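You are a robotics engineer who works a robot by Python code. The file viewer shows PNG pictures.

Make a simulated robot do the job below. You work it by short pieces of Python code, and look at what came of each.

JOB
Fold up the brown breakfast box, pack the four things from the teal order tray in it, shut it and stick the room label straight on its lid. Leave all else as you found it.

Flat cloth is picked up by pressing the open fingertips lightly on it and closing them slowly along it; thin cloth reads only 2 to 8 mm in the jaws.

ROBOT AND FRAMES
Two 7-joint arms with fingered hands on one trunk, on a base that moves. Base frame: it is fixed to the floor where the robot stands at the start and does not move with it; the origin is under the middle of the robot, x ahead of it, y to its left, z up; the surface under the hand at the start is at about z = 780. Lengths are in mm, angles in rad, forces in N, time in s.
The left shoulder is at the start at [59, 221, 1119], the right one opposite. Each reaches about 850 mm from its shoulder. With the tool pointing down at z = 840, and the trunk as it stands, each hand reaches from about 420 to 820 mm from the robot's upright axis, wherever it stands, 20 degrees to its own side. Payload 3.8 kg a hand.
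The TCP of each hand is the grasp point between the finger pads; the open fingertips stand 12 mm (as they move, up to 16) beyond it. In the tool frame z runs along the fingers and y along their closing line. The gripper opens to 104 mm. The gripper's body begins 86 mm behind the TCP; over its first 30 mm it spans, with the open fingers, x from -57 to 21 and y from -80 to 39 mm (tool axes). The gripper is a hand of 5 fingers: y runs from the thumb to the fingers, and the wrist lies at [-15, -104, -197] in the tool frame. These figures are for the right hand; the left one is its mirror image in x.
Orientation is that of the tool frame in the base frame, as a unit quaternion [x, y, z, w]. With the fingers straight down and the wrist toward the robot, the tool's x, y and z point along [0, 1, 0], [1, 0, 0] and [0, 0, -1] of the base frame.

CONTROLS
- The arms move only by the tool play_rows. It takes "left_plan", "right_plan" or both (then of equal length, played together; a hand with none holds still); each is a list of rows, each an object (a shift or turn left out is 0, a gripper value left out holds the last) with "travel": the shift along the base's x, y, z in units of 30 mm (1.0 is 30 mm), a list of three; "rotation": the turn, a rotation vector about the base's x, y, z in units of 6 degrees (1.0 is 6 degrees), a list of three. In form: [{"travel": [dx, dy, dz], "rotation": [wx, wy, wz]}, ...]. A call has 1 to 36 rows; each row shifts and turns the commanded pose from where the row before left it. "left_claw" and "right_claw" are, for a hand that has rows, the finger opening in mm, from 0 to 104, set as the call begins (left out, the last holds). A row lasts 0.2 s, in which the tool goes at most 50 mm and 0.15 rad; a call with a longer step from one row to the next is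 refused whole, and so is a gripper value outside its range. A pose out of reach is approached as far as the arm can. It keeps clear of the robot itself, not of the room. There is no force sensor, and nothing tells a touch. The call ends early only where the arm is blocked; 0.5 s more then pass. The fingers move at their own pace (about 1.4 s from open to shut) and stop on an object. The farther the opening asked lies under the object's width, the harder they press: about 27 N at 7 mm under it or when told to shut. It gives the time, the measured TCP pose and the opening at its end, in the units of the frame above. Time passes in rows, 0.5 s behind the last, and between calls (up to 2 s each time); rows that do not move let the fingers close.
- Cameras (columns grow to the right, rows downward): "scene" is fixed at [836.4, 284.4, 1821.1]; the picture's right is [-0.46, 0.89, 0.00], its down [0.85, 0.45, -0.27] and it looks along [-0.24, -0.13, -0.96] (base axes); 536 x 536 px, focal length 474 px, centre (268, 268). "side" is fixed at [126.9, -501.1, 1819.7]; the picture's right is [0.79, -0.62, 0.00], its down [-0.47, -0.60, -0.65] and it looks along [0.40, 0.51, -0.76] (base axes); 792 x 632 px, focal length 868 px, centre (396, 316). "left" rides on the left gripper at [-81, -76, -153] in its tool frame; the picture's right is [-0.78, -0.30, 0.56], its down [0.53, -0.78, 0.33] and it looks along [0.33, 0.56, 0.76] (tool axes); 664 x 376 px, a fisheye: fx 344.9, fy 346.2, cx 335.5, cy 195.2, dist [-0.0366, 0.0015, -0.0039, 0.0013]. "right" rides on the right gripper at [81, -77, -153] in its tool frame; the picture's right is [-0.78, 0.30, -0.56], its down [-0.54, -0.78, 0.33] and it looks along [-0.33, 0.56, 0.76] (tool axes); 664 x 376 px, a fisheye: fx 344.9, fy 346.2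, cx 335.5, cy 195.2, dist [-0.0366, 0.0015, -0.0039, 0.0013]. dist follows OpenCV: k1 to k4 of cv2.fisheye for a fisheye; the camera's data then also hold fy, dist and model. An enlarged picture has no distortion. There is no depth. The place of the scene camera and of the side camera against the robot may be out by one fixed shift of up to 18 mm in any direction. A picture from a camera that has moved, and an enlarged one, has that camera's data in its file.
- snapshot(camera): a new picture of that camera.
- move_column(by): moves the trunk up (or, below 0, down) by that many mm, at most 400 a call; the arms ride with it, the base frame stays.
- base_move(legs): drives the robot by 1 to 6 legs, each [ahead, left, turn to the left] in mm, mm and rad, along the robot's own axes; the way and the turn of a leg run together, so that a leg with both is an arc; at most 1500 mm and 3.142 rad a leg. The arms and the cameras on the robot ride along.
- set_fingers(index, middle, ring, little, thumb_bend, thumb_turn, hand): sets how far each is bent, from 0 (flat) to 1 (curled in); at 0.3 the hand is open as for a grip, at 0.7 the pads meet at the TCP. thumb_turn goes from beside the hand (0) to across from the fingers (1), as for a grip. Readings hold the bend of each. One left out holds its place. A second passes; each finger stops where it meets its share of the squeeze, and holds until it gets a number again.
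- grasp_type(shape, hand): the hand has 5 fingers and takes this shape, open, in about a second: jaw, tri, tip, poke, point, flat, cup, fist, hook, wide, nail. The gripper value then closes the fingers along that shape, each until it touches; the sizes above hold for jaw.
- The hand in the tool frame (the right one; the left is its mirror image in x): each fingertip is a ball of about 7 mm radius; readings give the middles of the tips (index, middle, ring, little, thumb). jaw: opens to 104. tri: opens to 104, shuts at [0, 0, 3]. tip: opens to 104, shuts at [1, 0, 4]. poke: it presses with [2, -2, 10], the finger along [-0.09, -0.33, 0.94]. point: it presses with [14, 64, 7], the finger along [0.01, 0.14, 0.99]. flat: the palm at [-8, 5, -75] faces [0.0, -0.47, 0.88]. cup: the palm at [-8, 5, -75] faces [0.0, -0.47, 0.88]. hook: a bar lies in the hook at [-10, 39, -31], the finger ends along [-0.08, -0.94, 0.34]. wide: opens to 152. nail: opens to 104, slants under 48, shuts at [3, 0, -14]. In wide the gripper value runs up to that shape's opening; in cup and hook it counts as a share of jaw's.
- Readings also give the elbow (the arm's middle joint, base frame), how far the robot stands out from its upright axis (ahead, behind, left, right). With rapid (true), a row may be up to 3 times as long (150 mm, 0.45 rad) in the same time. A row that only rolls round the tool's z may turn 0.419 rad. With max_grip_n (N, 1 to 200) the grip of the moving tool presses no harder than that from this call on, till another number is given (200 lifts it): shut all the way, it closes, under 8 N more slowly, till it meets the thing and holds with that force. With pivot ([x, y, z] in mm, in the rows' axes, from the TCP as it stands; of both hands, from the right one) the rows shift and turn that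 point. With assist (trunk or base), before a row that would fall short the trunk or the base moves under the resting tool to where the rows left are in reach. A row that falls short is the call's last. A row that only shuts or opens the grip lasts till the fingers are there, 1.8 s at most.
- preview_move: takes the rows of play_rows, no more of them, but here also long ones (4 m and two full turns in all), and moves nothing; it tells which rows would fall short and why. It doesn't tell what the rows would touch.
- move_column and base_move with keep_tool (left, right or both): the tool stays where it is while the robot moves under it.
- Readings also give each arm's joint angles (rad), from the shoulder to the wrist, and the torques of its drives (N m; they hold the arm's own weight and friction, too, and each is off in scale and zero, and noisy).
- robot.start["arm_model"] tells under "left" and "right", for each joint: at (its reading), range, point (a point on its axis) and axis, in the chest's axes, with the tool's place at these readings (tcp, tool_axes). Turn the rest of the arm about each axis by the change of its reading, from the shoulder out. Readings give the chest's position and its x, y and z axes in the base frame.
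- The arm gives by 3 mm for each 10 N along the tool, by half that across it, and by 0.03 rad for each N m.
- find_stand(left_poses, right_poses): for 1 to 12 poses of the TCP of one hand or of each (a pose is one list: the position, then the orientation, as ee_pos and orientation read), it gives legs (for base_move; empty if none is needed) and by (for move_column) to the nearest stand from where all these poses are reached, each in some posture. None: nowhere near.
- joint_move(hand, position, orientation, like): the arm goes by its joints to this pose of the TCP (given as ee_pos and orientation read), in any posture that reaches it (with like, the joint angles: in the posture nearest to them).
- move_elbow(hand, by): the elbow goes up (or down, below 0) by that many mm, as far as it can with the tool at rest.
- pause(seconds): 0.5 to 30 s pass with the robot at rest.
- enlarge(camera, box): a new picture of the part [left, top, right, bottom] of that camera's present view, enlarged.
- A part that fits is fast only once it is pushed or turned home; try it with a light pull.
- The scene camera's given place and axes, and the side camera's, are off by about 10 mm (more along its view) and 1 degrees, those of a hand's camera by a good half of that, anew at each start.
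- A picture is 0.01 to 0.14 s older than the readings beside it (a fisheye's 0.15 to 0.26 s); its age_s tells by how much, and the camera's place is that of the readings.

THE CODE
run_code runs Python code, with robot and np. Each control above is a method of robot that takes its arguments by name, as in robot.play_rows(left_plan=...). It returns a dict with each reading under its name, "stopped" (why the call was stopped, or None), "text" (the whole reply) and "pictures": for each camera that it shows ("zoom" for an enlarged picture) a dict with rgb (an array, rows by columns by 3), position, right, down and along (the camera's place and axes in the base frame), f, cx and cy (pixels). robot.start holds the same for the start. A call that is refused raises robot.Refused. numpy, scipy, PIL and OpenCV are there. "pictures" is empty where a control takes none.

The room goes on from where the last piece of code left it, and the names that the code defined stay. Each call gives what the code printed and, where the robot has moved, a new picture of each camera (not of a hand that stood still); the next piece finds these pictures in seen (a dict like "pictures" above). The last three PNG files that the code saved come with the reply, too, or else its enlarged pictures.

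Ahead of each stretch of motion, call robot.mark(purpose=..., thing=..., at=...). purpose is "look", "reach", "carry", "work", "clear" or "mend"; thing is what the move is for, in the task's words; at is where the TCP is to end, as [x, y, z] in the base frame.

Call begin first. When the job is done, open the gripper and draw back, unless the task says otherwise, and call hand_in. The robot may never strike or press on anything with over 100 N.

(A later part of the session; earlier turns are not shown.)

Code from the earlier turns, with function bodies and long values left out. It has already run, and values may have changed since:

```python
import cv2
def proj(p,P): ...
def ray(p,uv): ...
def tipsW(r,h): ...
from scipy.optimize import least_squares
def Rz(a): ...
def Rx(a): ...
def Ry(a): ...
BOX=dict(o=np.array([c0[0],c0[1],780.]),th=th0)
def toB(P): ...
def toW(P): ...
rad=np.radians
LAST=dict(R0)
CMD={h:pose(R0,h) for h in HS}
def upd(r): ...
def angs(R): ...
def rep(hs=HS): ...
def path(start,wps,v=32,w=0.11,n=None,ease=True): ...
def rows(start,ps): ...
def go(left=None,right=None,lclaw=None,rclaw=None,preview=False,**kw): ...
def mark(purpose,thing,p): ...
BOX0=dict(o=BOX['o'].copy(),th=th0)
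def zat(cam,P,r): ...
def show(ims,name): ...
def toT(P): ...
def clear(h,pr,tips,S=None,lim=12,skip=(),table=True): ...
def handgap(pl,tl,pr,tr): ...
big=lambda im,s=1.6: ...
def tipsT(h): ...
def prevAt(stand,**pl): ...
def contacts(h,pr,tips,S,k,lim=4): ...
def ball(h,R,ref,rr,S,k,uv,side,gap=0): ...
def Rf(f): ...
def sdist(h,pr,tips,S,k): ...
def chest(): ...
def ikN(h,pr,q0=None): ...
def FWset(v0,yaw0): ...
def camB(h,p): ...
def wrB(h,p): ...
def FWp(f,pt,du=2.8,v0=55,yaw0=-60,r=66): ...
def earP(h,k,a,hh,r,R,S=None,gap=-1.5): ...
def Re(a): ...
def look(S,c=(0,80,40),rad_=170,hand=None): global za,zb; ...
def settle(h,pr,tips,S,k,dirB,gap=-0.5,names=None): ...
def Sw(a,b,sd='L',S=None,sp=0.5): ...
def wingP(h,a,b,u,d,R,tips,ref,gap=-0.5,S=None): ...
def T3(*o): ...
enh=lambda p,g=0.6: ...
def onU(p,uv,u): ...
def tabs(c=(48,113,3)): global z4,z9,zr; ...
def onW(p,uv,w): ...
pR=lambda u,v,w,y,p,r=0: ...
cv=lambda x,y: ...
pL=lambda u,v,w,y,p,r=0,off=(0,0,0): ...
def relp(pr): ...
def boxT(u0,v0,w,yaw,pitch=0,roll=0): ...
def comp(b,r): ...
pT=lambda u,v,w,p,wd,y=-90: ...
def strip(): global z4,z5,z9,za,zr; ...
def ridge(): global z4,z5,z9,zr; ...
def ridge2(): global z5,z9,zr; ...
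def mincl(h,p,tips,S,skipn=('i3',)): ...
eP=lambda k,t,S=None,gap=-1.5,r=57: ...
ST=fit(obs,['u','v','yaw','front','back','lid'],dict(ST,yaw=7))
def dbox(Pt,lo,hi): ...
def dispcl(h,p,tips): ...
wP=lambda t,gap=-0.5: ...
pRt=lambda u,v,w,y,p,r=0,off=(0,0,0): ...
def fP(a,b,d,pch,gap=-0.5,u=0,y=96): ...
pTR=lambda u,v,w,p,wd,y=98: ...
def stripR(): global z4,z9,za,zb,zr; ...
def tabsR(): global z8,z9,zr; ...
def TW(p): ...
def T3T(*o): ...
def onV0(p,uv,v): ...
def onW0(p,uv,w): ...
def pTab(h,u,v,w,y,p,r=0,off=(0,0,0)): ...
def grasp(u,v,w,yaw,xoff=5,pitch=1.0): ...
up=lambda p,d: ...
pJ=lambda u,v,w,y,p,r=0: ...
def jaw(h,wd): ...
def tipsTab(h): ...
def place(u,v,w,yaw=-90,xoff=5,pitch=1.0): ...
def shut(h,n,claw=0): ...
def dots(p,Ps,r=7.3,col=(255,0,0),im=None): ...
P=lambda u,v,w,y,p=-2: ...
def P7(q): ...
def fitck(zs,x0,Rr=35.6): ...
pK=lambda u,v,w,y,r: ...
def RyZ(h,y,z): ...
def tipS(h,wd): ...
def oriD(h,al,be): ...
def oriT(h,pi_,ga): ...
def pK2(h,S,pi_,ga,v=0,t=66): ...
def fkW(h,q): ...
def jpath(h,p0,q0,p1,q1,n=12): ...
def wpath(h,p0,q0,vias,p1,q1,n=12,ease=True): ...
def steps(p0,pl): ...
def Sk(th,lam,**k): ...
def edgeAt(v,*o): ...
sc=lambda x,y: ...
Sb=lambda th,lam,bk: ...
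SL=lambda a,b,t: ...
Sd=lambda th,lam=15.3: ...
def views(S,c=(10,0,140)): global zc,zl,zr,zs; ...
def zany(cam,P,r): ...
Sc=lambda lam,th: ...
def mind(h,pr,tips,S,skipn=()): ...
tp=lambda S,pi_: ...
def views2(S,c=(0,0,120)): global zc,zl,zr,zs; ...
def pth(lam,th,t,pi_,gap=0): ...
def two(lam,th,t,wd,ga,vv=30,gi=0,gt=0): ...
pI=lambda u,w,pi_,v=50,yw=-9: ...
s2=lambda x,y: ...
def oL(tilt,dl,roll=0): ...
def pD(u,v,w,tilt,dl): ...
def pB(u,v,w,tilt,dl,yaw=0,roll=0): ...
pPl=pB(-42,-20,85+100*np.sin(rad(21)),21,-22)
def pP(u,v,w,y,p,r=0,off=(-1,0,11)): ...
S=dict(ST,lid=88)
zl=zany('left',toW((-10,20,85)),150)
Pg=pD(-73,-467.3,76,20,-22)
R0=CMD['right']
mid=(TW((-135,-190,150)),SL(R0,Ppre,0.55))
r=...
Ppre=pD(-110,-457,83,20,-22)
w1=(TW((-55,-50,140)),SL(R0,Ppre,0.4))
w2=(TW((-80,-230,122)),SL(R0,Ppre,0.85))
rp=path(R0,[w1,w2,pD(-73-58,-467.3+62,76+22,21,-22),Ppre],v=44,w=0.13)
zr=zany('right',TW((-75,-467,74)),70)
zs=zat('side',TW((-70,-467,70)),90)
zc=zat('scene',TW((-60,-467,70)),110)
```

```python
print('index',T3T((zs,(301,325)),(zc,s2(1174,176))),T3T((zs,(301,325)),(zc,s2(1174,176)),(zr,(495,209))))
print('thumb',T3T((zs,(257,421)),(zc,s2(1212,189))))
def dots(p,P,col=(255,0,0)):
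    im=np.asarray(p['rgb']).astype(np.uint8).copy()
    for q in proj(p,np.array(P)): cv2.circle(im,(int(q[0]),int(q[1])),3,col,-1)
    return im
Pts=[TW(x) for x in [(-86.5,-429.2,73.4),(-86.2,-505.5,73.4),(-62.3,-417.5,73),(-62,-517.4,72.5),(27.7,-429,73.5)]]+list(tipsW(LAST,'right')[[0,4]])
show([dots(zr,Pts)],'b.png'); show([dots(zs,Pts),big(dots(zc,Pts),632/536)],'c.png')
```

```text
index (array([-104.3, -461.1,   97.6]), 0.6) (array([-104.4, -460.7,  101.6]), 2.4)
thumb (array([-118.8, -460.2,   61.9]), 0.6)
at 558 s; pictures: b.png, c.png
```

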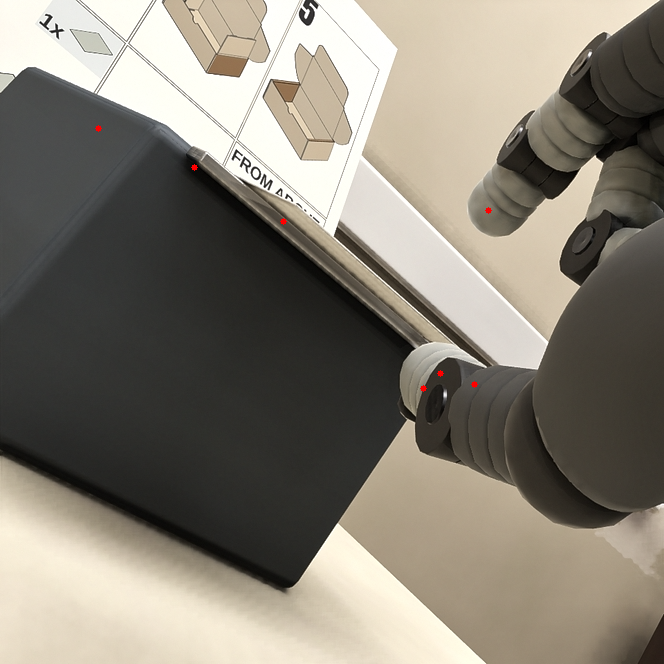

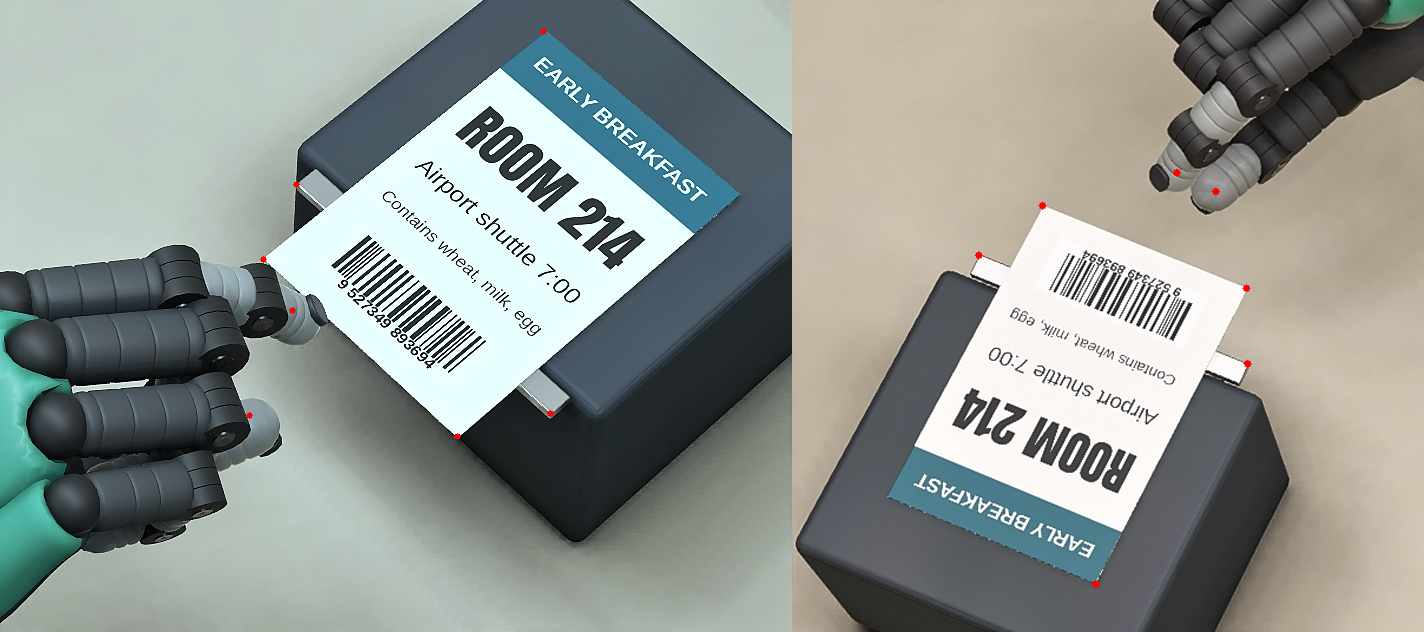

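```python
Pg=pD(-71.5,-464.5,80,20,-22)
mark('reach','room label',Pg[0])
go(right=path(CMD['right'],[Pg],v=11)); print(tipsTab('right'))
zr0=zany('right',TW((-75,-467,76)),45)
print(shut('right',20)); rep(['right']); print(tipsTab('right')); print(tipsT('right'))
zr=zany('right',TW((-72,-467,76)),45); zs=zat('side',TW((-50,-467,70)),90); zc=zat('scene',TW((-50,-467,70)),110)
show([zr0,zr],'b.png'); show([zs,big(zc['rgb'],632/536)],'c.png')
```

```text
[[-66.1, -467.3, 98.3], [-121.2, -456.2, 92.1], [-135.2, -468.3, 95.3], [-145.2, -475.9, 96.6], [-80.4, -466.8, 58.4]]
1.2
right tcp [-310.2 -480.4   80.8] ypr [-43.3  71.7  -7.3] err [-1.1 -1.2 -0.6] [-0.  -0.3  0.1] w 1.2 tip q [-0.14  1.35 -0.75  1.47 -1.41 -1.35  2.77]
   tips [[-307.8, -480.4, 81.4], [-351.9, -451.5, 94.5], [-368.6, -457.3, 95.8], [-380.9, -460.1, 98.2], [-310.1, -480.6, 74.5]]
[[-73.7, -464.5, 81.4], [-125.6, -454.8, 94.5], [-138.8, -466.5, 95.8], [-149.0, -473.8, 98.2], [-75.8, -465.6, 74.5]]
[[  1.6   1.3   1.4]
 [ -9.3  -3.8 -51.6]
 [-25.   -7.1 -59.1]
 [-35.7  -8.3 -66.1]
 [  0.7  -5.9   2.2]]
at 562 s; pictures: scene, right, side, b.png, c.png
```

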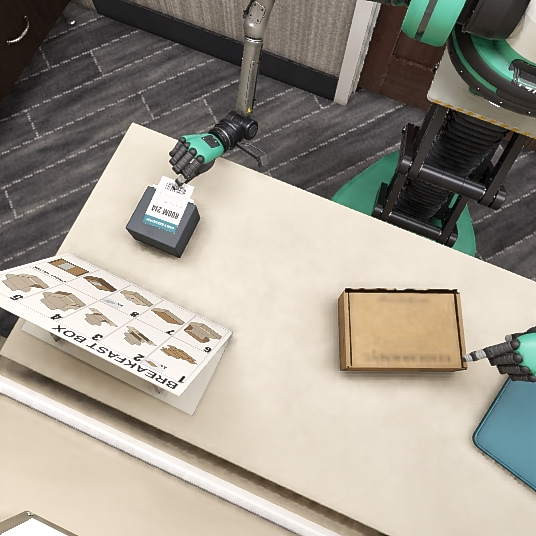

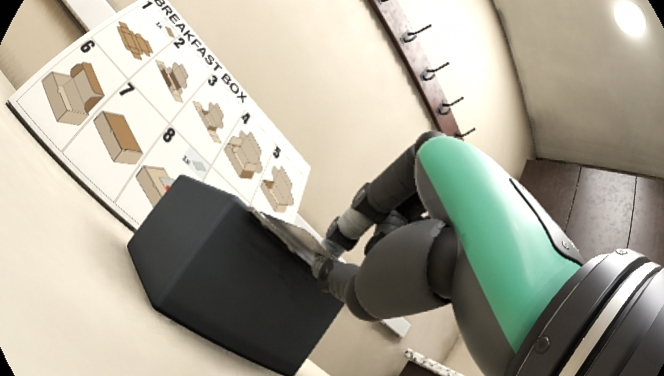

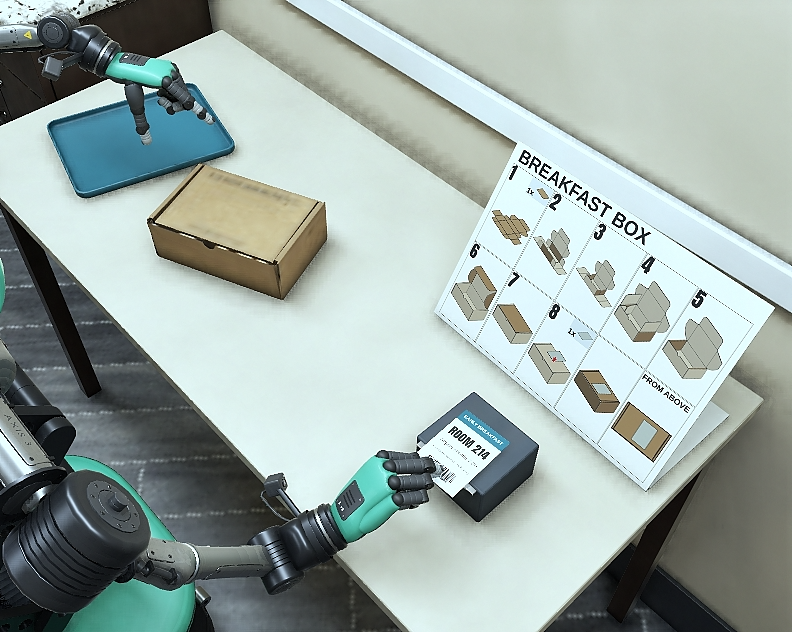

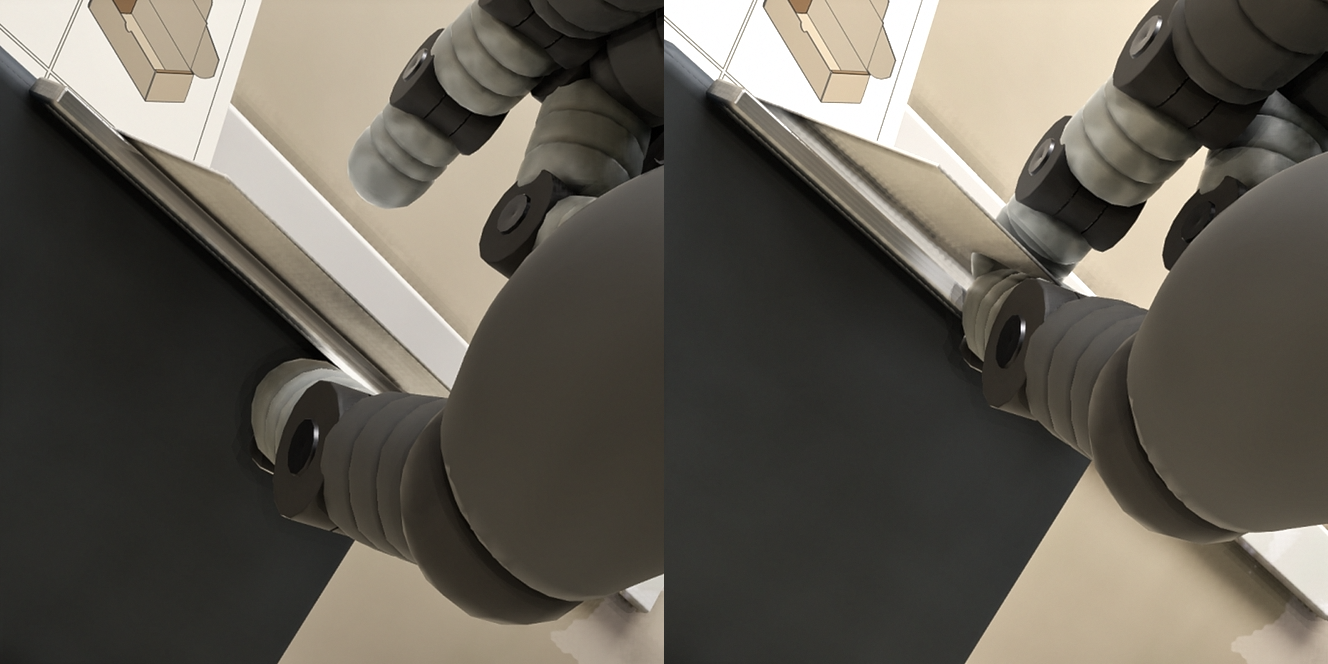

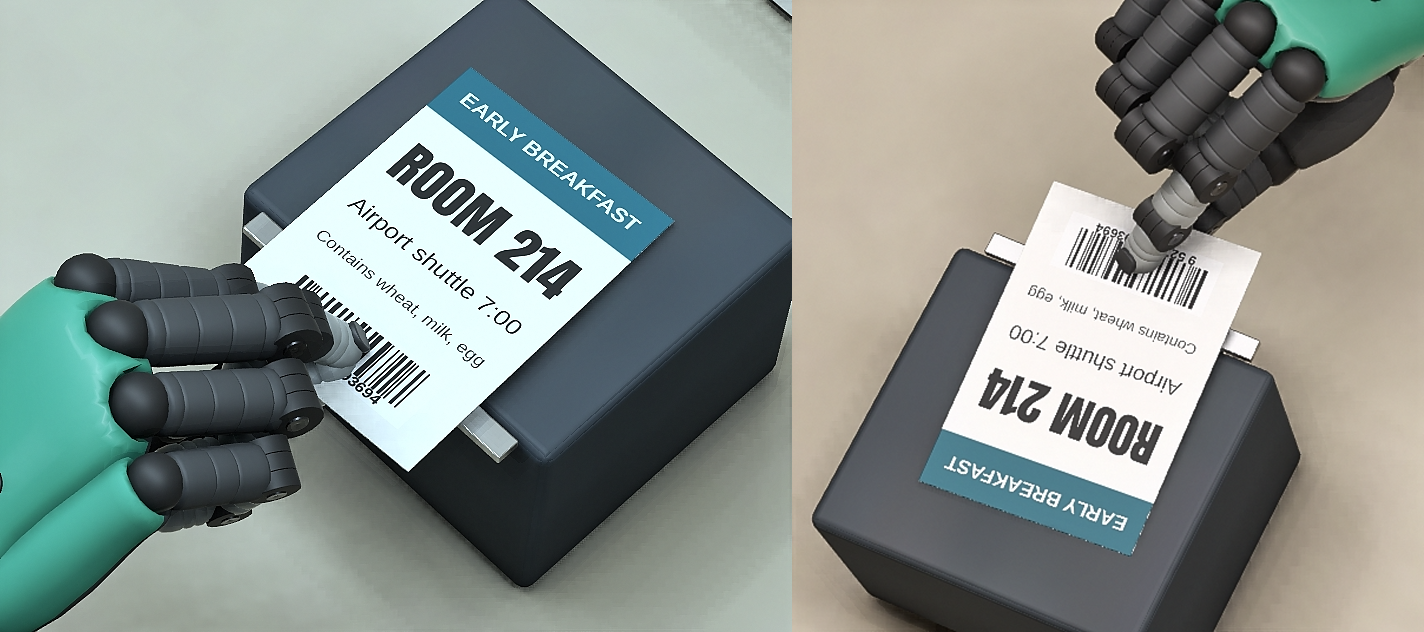

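```python
for n,a_,b_ in [('TL',(471,67),(1133,555)),('TR',(675,221),(919,481)),('BR',(409,472),(1054,182))]:
    print(n,T3T((zs,a_),(zc,s2(*b_))))
print('BL',onW0(zc,s2(1261,254),77), T3T((zc,s2(1261,254)),(zr,(940-664,165))))
print(LAST['text'][:1500])
```

```text
TL (array([  24.1, -422.8,   74.1]), 0.8)
TR (array([  28.8, -499.2,   74.1]), 0.5)
BR (array([ -85.2, -505.4,   77.1]), 0.4)
BL [ -89.5 -429.    77. ] (array([ -88.8, -428.5,   79.9]), 0.4)
time_s: 561.7
left_ee_pos: [587.8, 592.7, 955.3]
left_orientation: [0.897, 0.39, -0.008, 0.209]
left_gripper_width: 98.2
left_shape: tip
left_bend: [0.3, 0.93, 0.95, 0.96, 0.34, 0.97]
left_fingertips: [[-0.1, 58.1, 2.5], [8.4, -2.9, -47.8], [24.3, -7.3, -55.8], [35.9, -7.5, -62.6], [-0.1, -60.1, -0.1]]
left_joint angles: [0.859, 1.011, -0.866, 1.831, -1.524, 0.681, 2.838]
left_joint torques: [12.22, 4.43, 7.77, 2.49, 0.36, -0.93, 0.03]
left_elbow: [208.6, 901.4, 1078.2]
right_ee_pos: [543.1, -107.2, 860.8]
right_orientation: [0.626, 0.514, 0.308, 0.499]
right_gripper_width: 1.2
right_shape: tip
right_bend: [0.72, 0.96, 0.98, 0.99, 0.69, 1.0]
right_fingertips: [[1.6, 1.3, 1.4], [-9.3, -3.8, -51.6], [-25.0, -7.1, -59.1], [-35.7, -8.3, -66.1], [0.7, -5.9, 2.2]]
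right_joint angles: [-0.138, 1.346, -0.749, 1.473, -1.408, -1.354, 2.773]
right_joint torques: [5.31, 14.32, 3.91, 0.06, -0.33, -1.02, -0.04]
right_elbow: [146.5, -66.0, 1103.9]
right joints allow a turn about the tool's z of: [5.061, -3.84]
trunk travel left (down, up): [-266.0, 190.0]
robot x, y, heading: [71.3, 427.7, 0.076]
stands out: [580.0, 368.0, 534.0, 609.0]
chest position: [68.3, 430.3, 1194.5]
chest axes: [[0.9923, 0.0776, -0.0961], [-0.0779, 0.997, 0.0], [0.0958, 0.0075, 0.9954]]
at 562 s; pictures: none, as the robot has not moved
```

```python
P1=pD(-72,-462,135,20,-22)
mark('carry','room label',pPl[0])
go(right=path(CMD['right'],[P1],v=9)); rep(['right']); print(tipsTab('right')); print(tipsT('right'))
zr=zany('right',TW((-40,-467,115)),80); zs=zat('side',TW((-30,-467,110)),90); zc=zat('scene',TW((-30,-467,110)),110)
show([zr],'b.png'); show([zs,big(zc['rgb'],632/536)],'c.png')
```

```text
right tcp [-308.9 -477.   136.4] ypr [-43.3  71.5  -7.2] err [-0.4 -0.3  0. ] [ 0.1 -0.2  0. ] w 0.9 tip q [-0.21  1.58 -0.75  1.68 -1.24 -1.43  2.75]
   tips [[-305.5, -476.3, 136.8], [-354.5, -443.1, 155.0], [-370.7, -449.6, 157.0], [-382.2, -454.5, 157.6], [-310.2, -478.4, 131.7]]
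[[-73.1, -459.9, 136.8], [-131.2, -448.0, 155.0], [-143.6, -460.2, 157.0], [-152.4, -469.1, 157.6], [-76.7, -463.6, 131.7]]
[[  2.8   1.4   1.7]
 [ -8.9  -1.2 -59.1]
 [-24.9  -3.5 -66. ]
 [-36.3  -5.9 -70.5]
 [ -1.3  -4.6   1.6]]
at 564 s; pictures: scene, right, side, b.png, c.png
```

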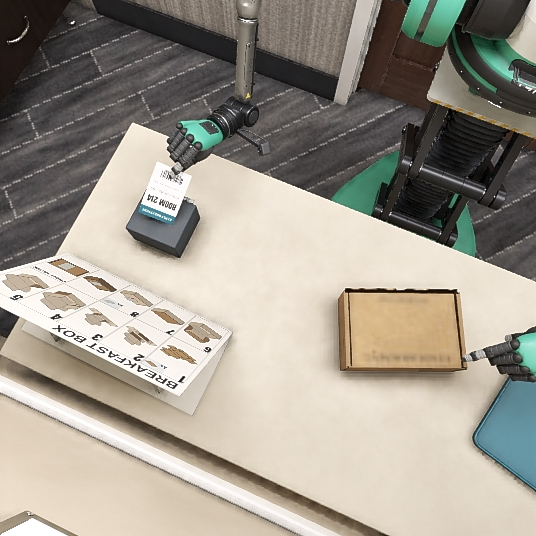

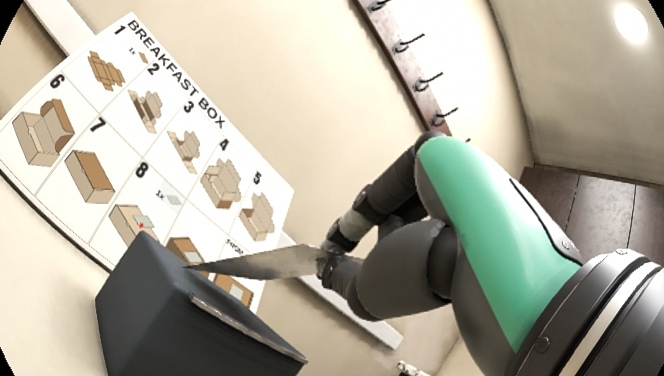

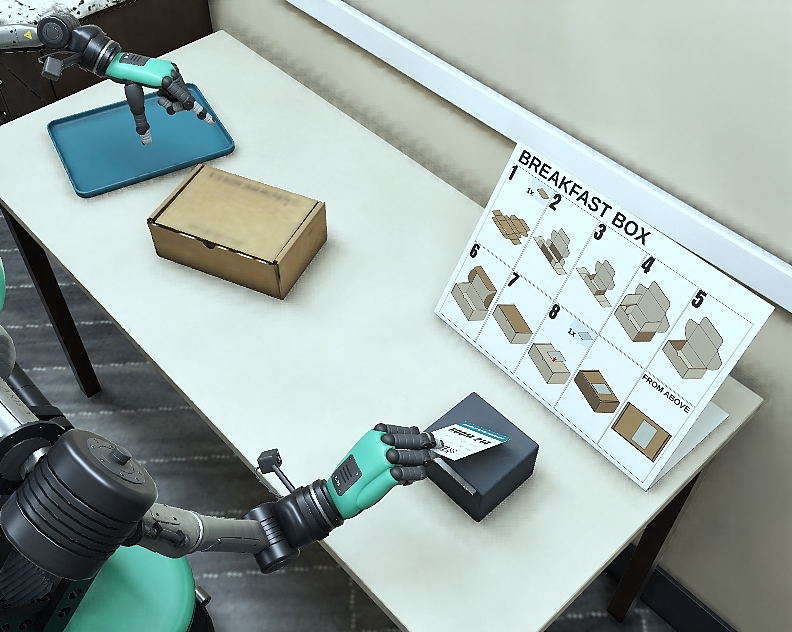

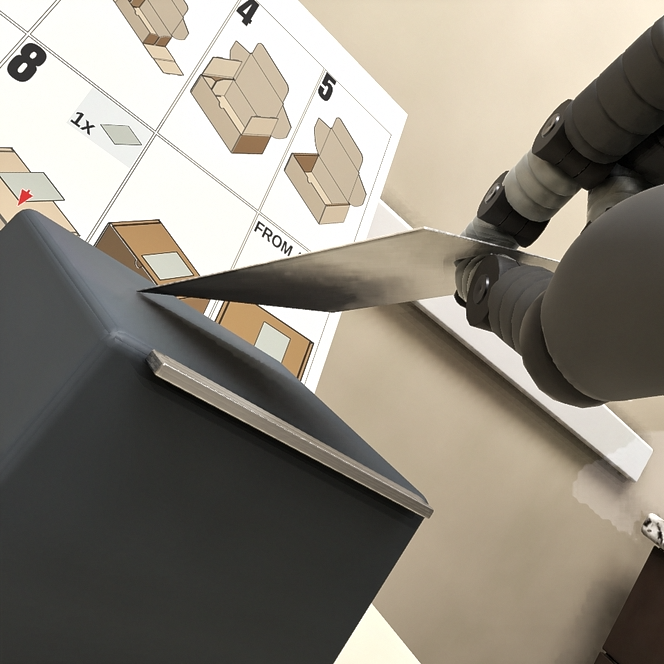

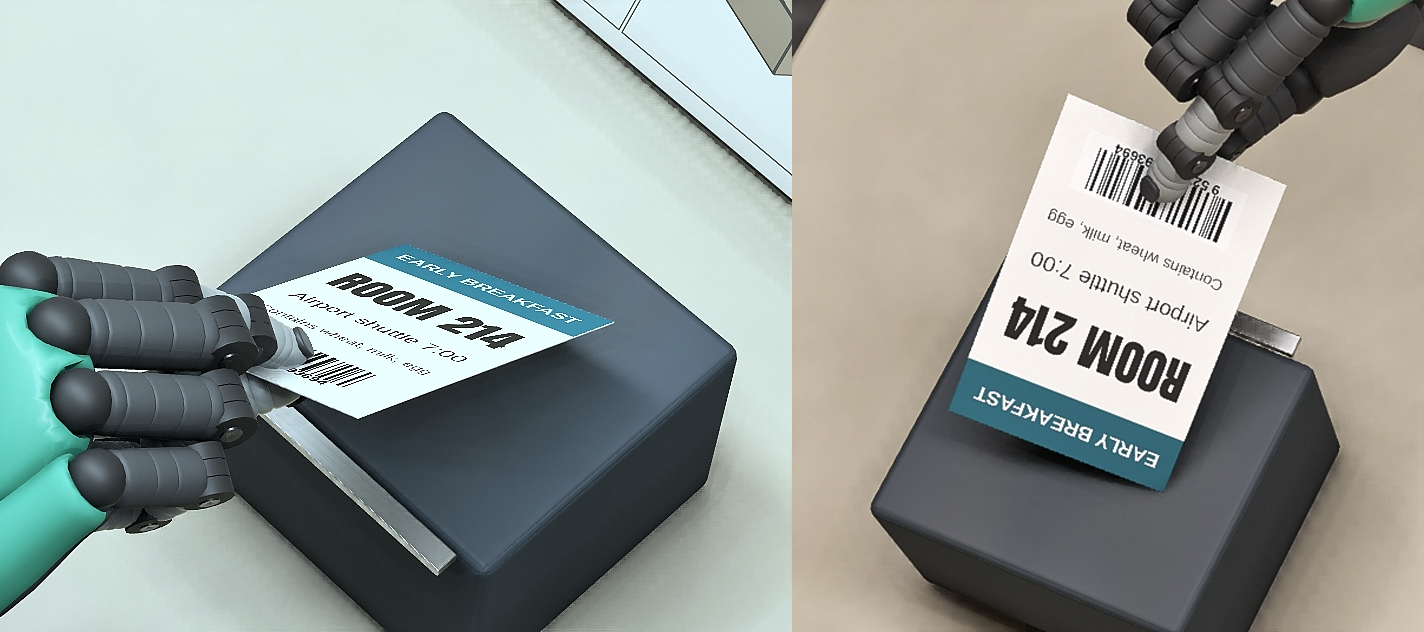

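```python
LC=np.array([(57,38,0),(57,-38,0),(-57,-38,0),(-57,38,0)],float)  # TL TR BR BL
def fitlab(obs,x0,frame='T'):
    to=(lambda P:np.array([TW(p) for p in P])) if frame=='T' else toW
    def pts(x): return to(LC@(Rz(rad(x[3]))@Ry(rad(x[4]))@Rx(rad(x[5]))).T+x[:3])
    def res(x):
        P=pts(x); r=[]
        for p,uv,i in obs:
            o,d=ray(p,uv); v=P[i]-o; r+=list(v-d*(v@d))
        return np.array(r)
    s=least_squares(res,np.array(x0,float)); e=np.linalg.norm(res(s.x).reshape(-1,3),axis=1)
    P=pts(s.x); print('centre',s.x[:3].round(1),'yaw,nose-down,roll',s.x[3:].round(1),'err',e.round(1)); print('corners',(toT(P) if frame=='T' else toB(P)).round(1).tolist())
    Rw=Rz((BOX0 if frame=='T' else BOX)['th'])@Rz(rad(s.x[3]))@Ry(rad(s.x[4]))@Rx(rad(s.x[5]))
    return P.mean(0),Rw
Lb=fitlab([(zs,(400,245),0),(zs,(615,323),1),(zs,(359,418),2),(zc,s2(1164,492),0),(zc,s2(949,410),1),(zc,s2(1069,94),2),(zc,s2(1286,185),3)],(-30,-467,110,0,25,-20))
print('pinch in label',((tipsW(LAST,'right')[[0,4]]-Lb[0])@Lb[1]).round(1))
print(LAST['right_bend'])
```

```text
centre [ -36.9 -467.2  113.6] yaw,nose-down,roll [ -3.7  27.2 -24.1] err [0.8 1.3 0.5 0.2 0.1 0.6 0.3]
corners [[8.8, -435.4, 73.7], [18.6, -505.5, 101.3], [-82.6, -499.1, 153.5], [-92.3, -428.9, 125.9]]
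pinch in label [[-43.2   3.    5.6]
 [-43.9   1.8  -1.6]]
[0.72, 1.0, 1.0, 1.0, 0.69, 1.0]
at 564 s; pictures: none, as the robot has not moved
```

```python
mark('mend','room label',CMD['right'][0])
upd(robot.play_rows(right_plan=[{},{}],max_grip_n=7)); print(LAST['right_gripper_width'],tipsT('right')[[0,4]],LAST['right_bend'])
zr=zany('right',TW((-40,-467,115)),80); zs=zat('side',TW((-30,-467,110)),90); zc=zat('scene',TW((-30,-467,110)),110)
show([zr],'b.png'); show([zs,big(zc['rgb'],632/536)],'c.png')
```

```text
1.3 [[ 1.7  3.1  2.6]
 [ 0.3 -5.   1.9]] [0.71, 1.0, 1.0, 1.0, 0.69, 1.0]
at 565 s; pictures: scene, side, b.png, c.png
```

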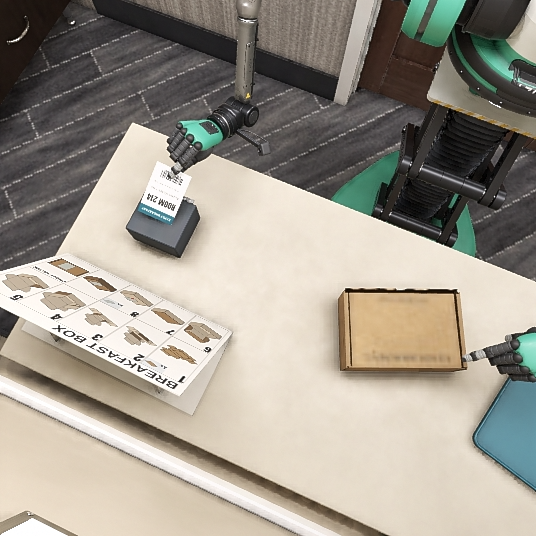

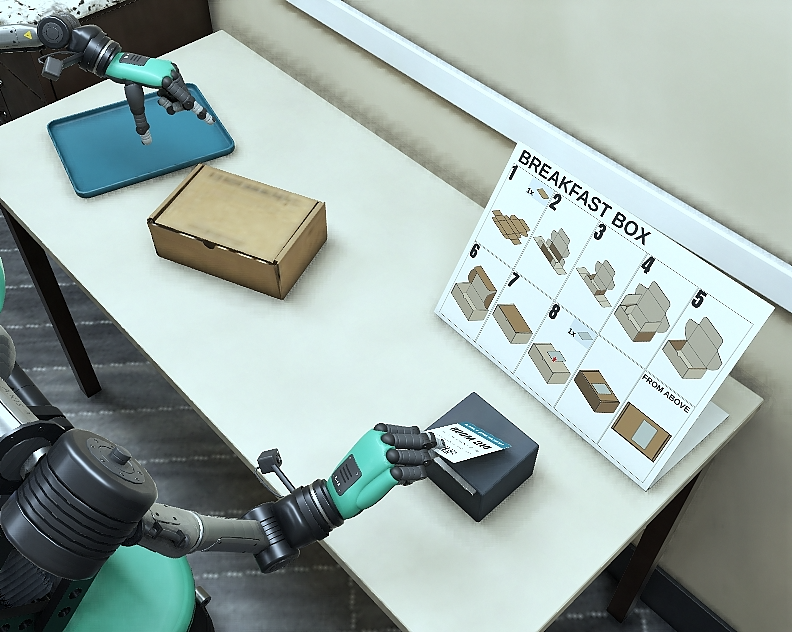

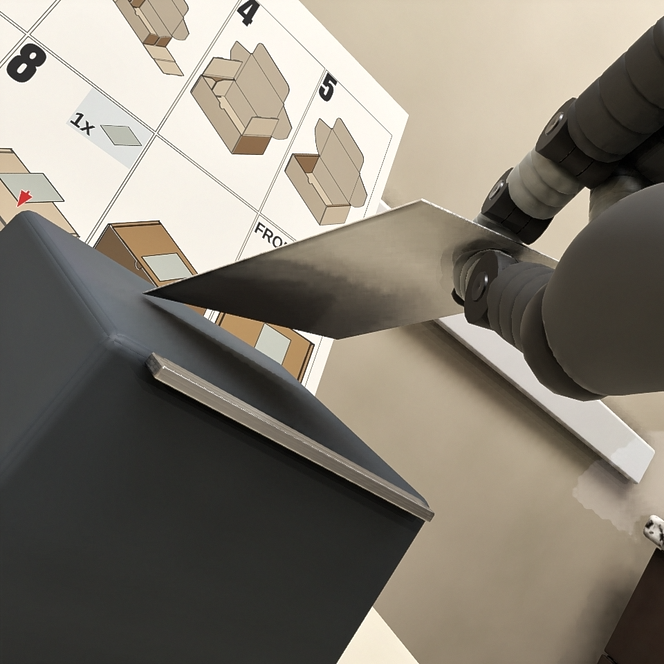

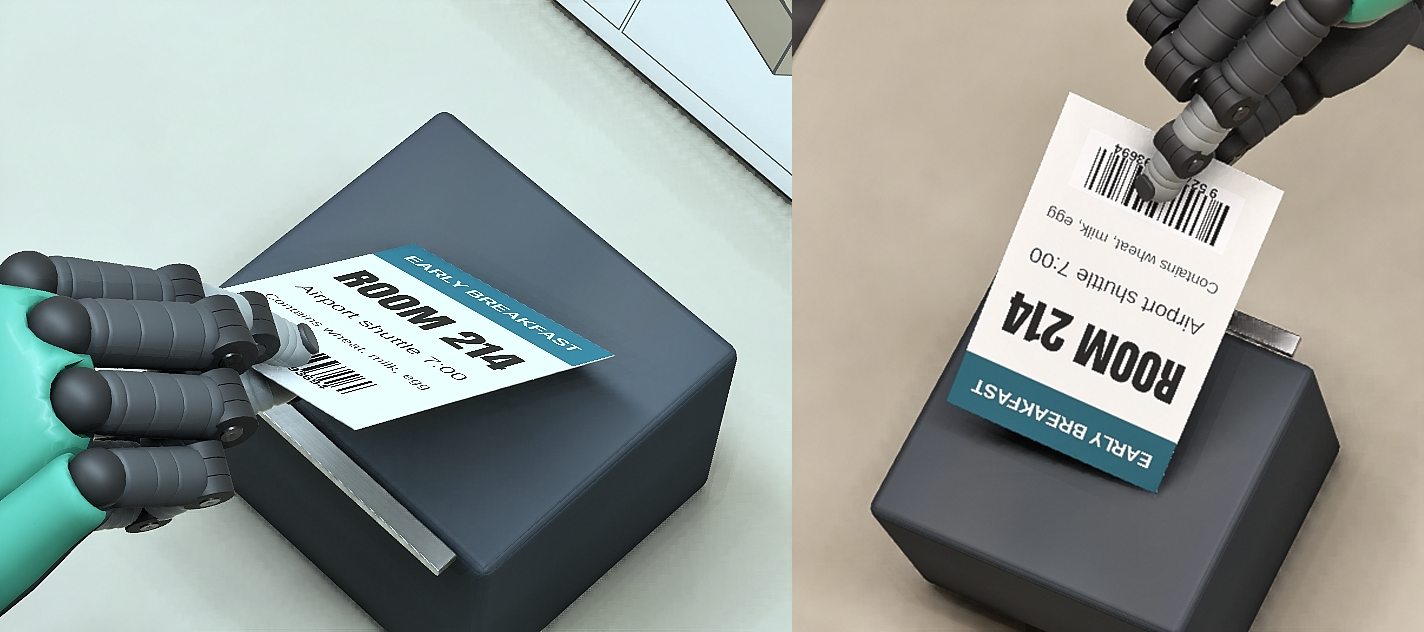

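```python
Lb=fitlab([(zs,(408,245),0),(zs,(614,356),1),(zs,(352,430),2),(zc,s2(1157,493),0),(zc,s2(947,401),1),(zc,s2(1070,92),2),(zc,s2(1284,191),3)],(-30,-467,110,0,25,-20))
print('pinch in label',((tipsW(LAST,'right')[[0,4]]-Lb[0])@Lb[1]).round(1))
```

```text
centre [ -37.2 -468.6  112.4] yaw,nose-down,roll [ -6.1  29.4 -18.1] err [0.8 1.1 0.2 0.3 0.1 0.2 0. ]
corners [[10.2, -437.3, 74.2], [14.1, -510.4, 94.7], [-84.7, -499.9, 150.6], [-88.6, -426.8, 130.1]]
pinch in label [[-43.5   1.8   6. ]
 [-43.2   2.9  -2.1]]
at 565 s; pictures: none, as the robot has not moved
```

```python
def setrel():
    global REL
    p,R=CMD['right']; REL=(R.T@(Lb[0]-p),R.T@Lb[1])
setrel()
def handfor(c,Rw): R=Rw@REL[1].T; return c-R@REL[0],R
def pLab(uf,v,wf,nd,roll=0,yaw=0):
    "hand pose that puts the middle of the label's far edge at box (uf,v,wf)"
    Rw=Rz(BOX['th']+rad(yaw))@Ry(rad(nd))@Rx(rad(roll)); return handfor(toW(np.array((uf,v,wf),float))-Rw@np.array([57,0,0]),Rw)
def pLabT(uf,v,wf,nd,roll=0,yaw=0):
    Rw=Rz(BOX0['th']+rad(yaw))@Ry(rad(nd))@Rx(rad(roll)); return handfor(TW((uf,v,wf))-Rw@np.array([57,0,0]),Rw)
def labc(p): return (p[0]+p[1]@REL[0])+LC@(p[1]@REL[1]).T
Ph=pLab(56,-20,104,27); Pt=pLab(56,-20,85.5,27)
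for P in (Ph,Pt): print(toB(P[0]).round(1),angs(P[1]),ikN('right',P),clear('right',P,tipS('right',0),ST,30))
R0=CMD['right']
rp=path(R0,[pLabT(12,-466,106,28,-14,-4),pLabT(25,-380,122,27,-6,2),pLabT(50,-150,122,27,0,14),pLab(56,-45,114,27),Ph],v=30,w=0.09); print(len(rp))
q=LAST['right_joint angles']
for i,p in enumerate(rp):
    q,e1,e2,el=ikN('right',p,q)
    if i%3==0: print(i,toT(p[0]).round(0),q.round(2),e1,toT(labc(p))[:,2].min().round(0),clear('right',p,tipS('right',0),ST,30))
Lp=pP(48,62,135,-85,8); lp=path(CMD['left'],[Lp],n=12); lp=[CMD['left']]*(len(rp)-12)+lp
print(ikN('left',Lp),handgap(Lp,tipS('left',22),Ph,tipS('right',0)))
r=robot.preview_move(right_plan=rows(R0,rp),left_plan=rows(CMD['left'],lp)); print(r['text'][:260])
```

```text
[-34.5 -17.6 153. ] [-23.4  68.4   8.4] (array([ 0.24,  0.41, -0.95,  1.87, -1.5 , -1.05,  1.82]), np.float64(0.0), np.float64(0.0), array([-521., -115.,  139.])) {}
[-34.5 -17.6 134.5] [-23.4  68.4   8.4] (array([ 0.24,  0.4 , -0.97,  1.82, -1.53, -1.06,  1.89]), np.float64(0.0), np.float64(0.0), array([-521., -113.,  138.])) {}
25
0 [ -76. -461.  139.] [-0.11  1.59 -0.84  1.69 -1.23 -1.43  2.75] 0.0 78.0 {}
3 [ -76. -443.  163.] [ 0.16  1.66 -1.09  1.82 -1.17 -1.45  2.78] 0.0 106.0 {}
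6 [ -62. -356.  171.] [ 0.27  1.6  -1.14  2.02 -1.15 -1.45  2.63] 0.0 119.0 {}
9 [ -52. -272.  171.] [ 0.16  1.47 -0.97  2.13 -1.18 -1.42  2.45] 0.0 120.0 {}
12 [ -41. -189.  171.] [-0.05  1.19 -0.69  2.18 -1.28 -1.26  2.22] 0.0 122.0 {}
15 [ -24. -105.  170.] [-0.05  0.83 -0.63  2.15 -1.4  -1.05  2.  ] 0.0 121.0 {}
18 [ -1. -21. 168.] [ 0.08  0.57 -0.73  2.04 -1.46 -0.96  1.86] 0.0 119.0 {}
21 [ 11.  46. 163.] [ 0.19  0.42 -0.85  1.91 -1.49 -0.96  1.82] 0.0 114.0 {}
24 [  1.  68. 153.] [ 0.22  0.39 -0.92  1.87 -1.51 -1.02  1.82] 0.0 104.0 {}
(array([ 1.08,  0.69, -1.02,  1.58, -1.71,  0.99,  2.71]), np.float64(0.0), np.float64(0.0), array([-113.,  478.,  292.])) (78, 'i1', 'i3')
every row is in reach
left fingertips at the last pose, as now bent (base frame): [[648.0, 491.0, 932.0], [619.0, 552.0, 973.0], [631.0, 565.0, 981.0], [639.0, 573.0, 986.0], [586.0, 590.0, 917.0]]
right fingertips at the last pose, as now bent (base frame): [
at 565 s; pictures: scene, side
```

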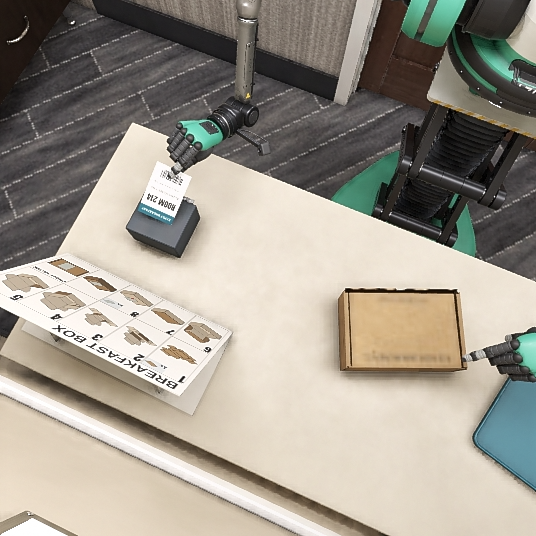

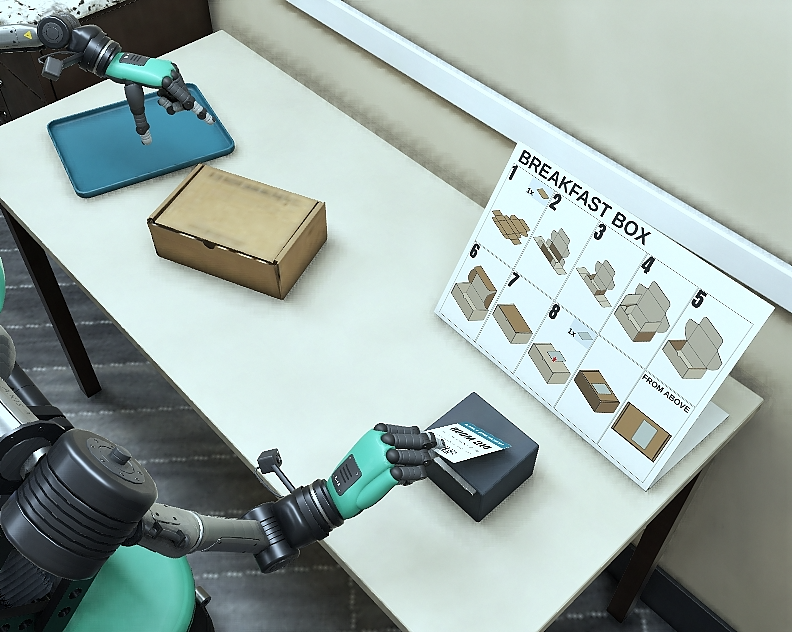

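```python
mark('carry','room label',Pt[0])
go(right=path(R0,[pLabT(13,-462,110,28,-9,-3)],v=10,w=0.06)); print(LAST['right_gripper_width'],tipsT('right')[[0,4]])
c0=labc(CMD['right']).mean(0)
zr=zany('right',c0,80); zs=zat('side',c0,90); zc=zat('scene',c0,110)
show([dots(zr,labc(CMD['right']))],'b.png'); show([dots(zs,labc(CMD['right'])),big(dots(zc,labc(CMD['right'])),632/536)],'c.png')
```

```text
0.3 [[ 2.   1.7  2.7]
 [ 0.  -6.5  1.1]]
at 566 s; pictures: scene, right, side, b.png, c.png
```

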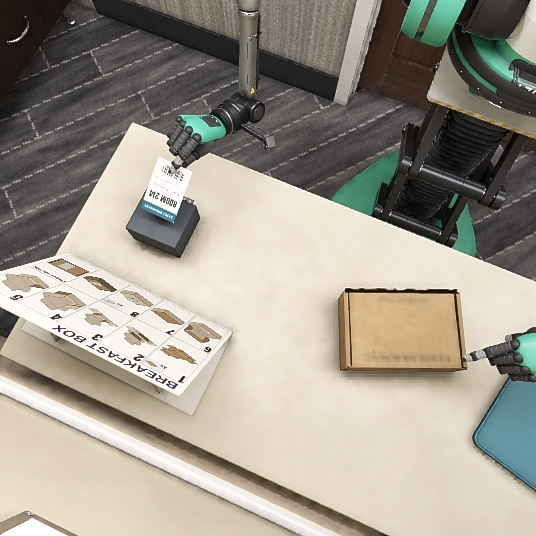

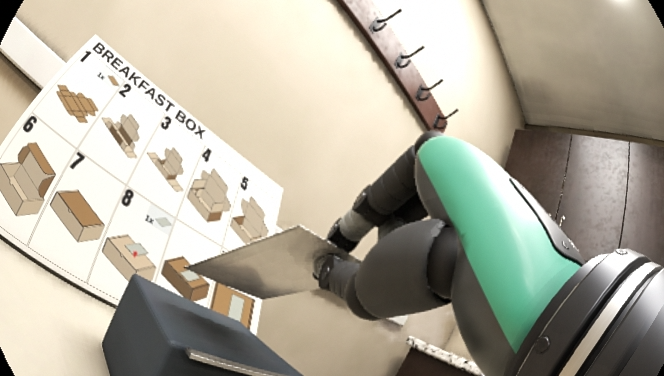

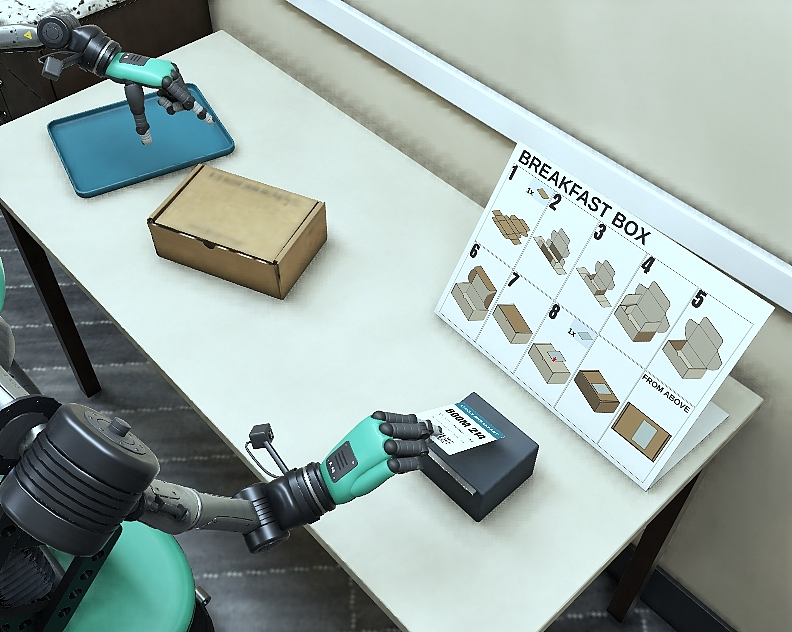

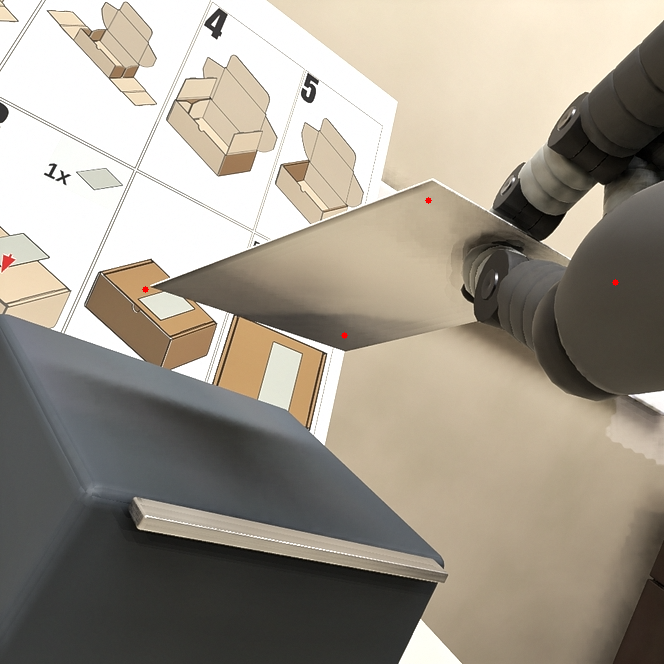

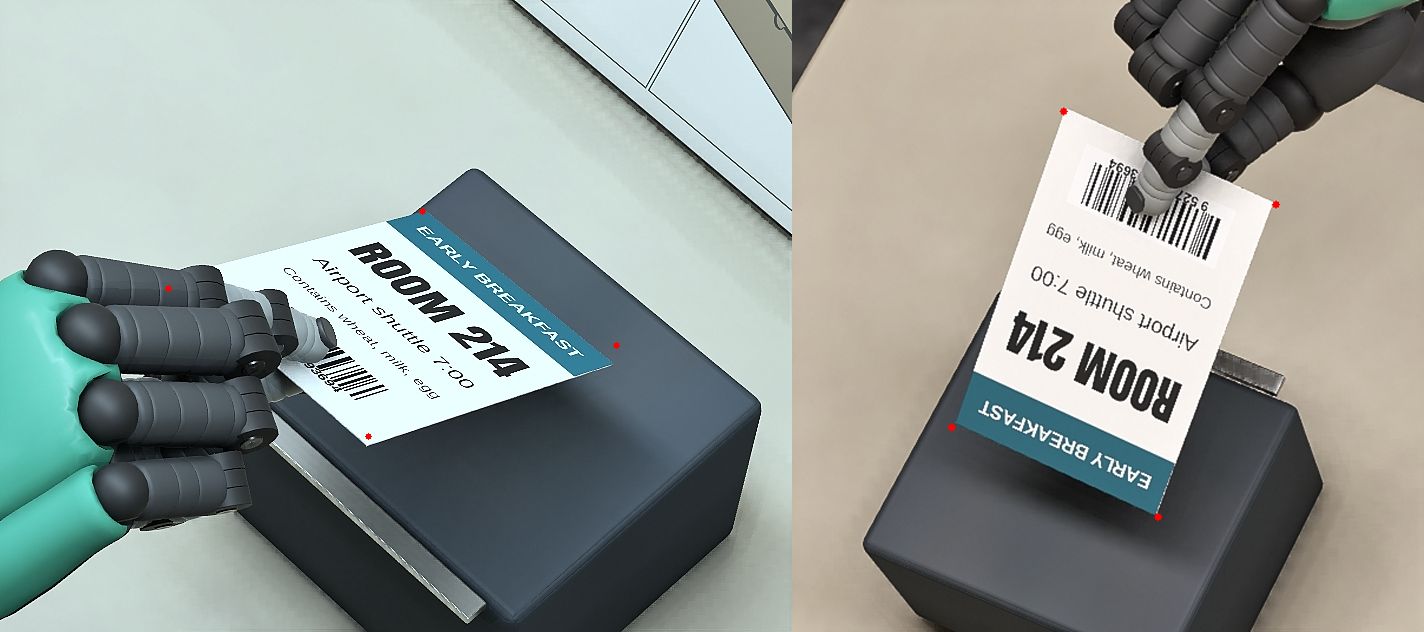

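```python
Lb=fitlab([(zs,(422,209),0),(zs,(612,365),1),(zs,(367,445),2),(zc,s2(1157,515),0),(zc,s2(957,422),1),(zc,s2(1065,110),2),(zc,s2(1274,204),3)],(-30,-467,130,0,28,-5))
print('pinch in label',((tipsW(LAST,'right')[[0,4]]-Lb[0])@Lb[1]).round(1))
setrel()
Ph=pLab(56,-20,104,27); Pt=pLab(56,-20,85.5,27)
R0=CMD['right']
rp=path(R0,[pLabT(25,-380,122,28,-3,2),pLabT(50,-150,122,27,0,14),pLab(56,-45,114,27),Ph],v=30,w=0.09); print(len(rp))
print([ (toT(labc(p))[:,2].min().round(0),clear('right',p,tipS('right',0),ST,25)) for p in rp[::4]],angs(Ph[1]))
lp=path(CMD['left'],[Lp],n=12); lp=[CMD['left']]*(len(rp)-12)+lp
r=robot.preview_move(right_plan=rows(R0,rp),left_plan=rows(CMD['left'],lp))
if 'every row' in r['text']:
    mark('carry','room label',Pt[0])
    go(left=lp,right=rp,lclaw=22); rep(); print(tipsT('right')[[0,4]])
    c0=labc(CMD['right']).mean(0)
    zr=zany('right',c0,90); zl=zany('left',c0,110); zs=zat('side',c0,110); zc=zat('scene',c0,140)
    show([zl,zr],'b.png'); show([zs,big(zc['rgb'],632/536)],'c.png')
else: print(r['text'][:400])
```

```text
centre [ -38.1 -459.9  136.4] yaw,nose-down,roll [-3.3 29.8 -4.1] err [0.6 0.9 0.4 0.2 0.5 0.2 0.6]
corners [[12.1, -424.8, 105.7], [10.4, -500.6, 110.4], [-88.4, -495.0, 167.0], [-86.7, -419.2, 162.4]]
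pinch in label [[-44.9   2.3   3.9]
 [-45.3   2.4  -4.7]]
24
[(np.float64(106.0), {}), (np.float64(120.0), {}), (np.float64(121.0), {}), (np.float64(122.0), {}), (np.float64(120.0), {}), (np.float64(114.0), {})] [-20.6  71.7   5. ]
left tcp [ 47.3  62.6 147.2] ypr [-85.    8.3   0.1] err [-1.6 -1.   1.3] [-0.2 -0.3 -0. ] w 20.6 tip q [ 1.09  0.7  -1.03  1.59 -1.7   0.97  2.71]
   tips [[48.8, 44.6, 145.6], [54.4, 73.2, 193.5], [70.0, 79.9, 201.4], [82.0, 82.2, 207.4], [44.9, 80.6, 140.5]]
right tcp [-35.9 -16.2 153.5] ypr [-20.6  72.1   4.7] err [-1.4  0.7  1.5] [-0.2 -0.4  0. ] w 0.3 tip q [ 0.3   0.48 -1.02  1.85 -1.55 -1.07  1.88]
   tips [[-32.2, -15.3, 155.2], [-92.5, -5.9, 169.7], [-104.9, -18.3, 168.3], [-113.6, -27.1, 166.5], [-34.7, -15.3, 147.5]]
[[ 2.3  2.4  2.5]
 [ 0.8 -5.6  2.6]]
at 572 s; pictures: scene, right, left, side, b.png, c.png
```

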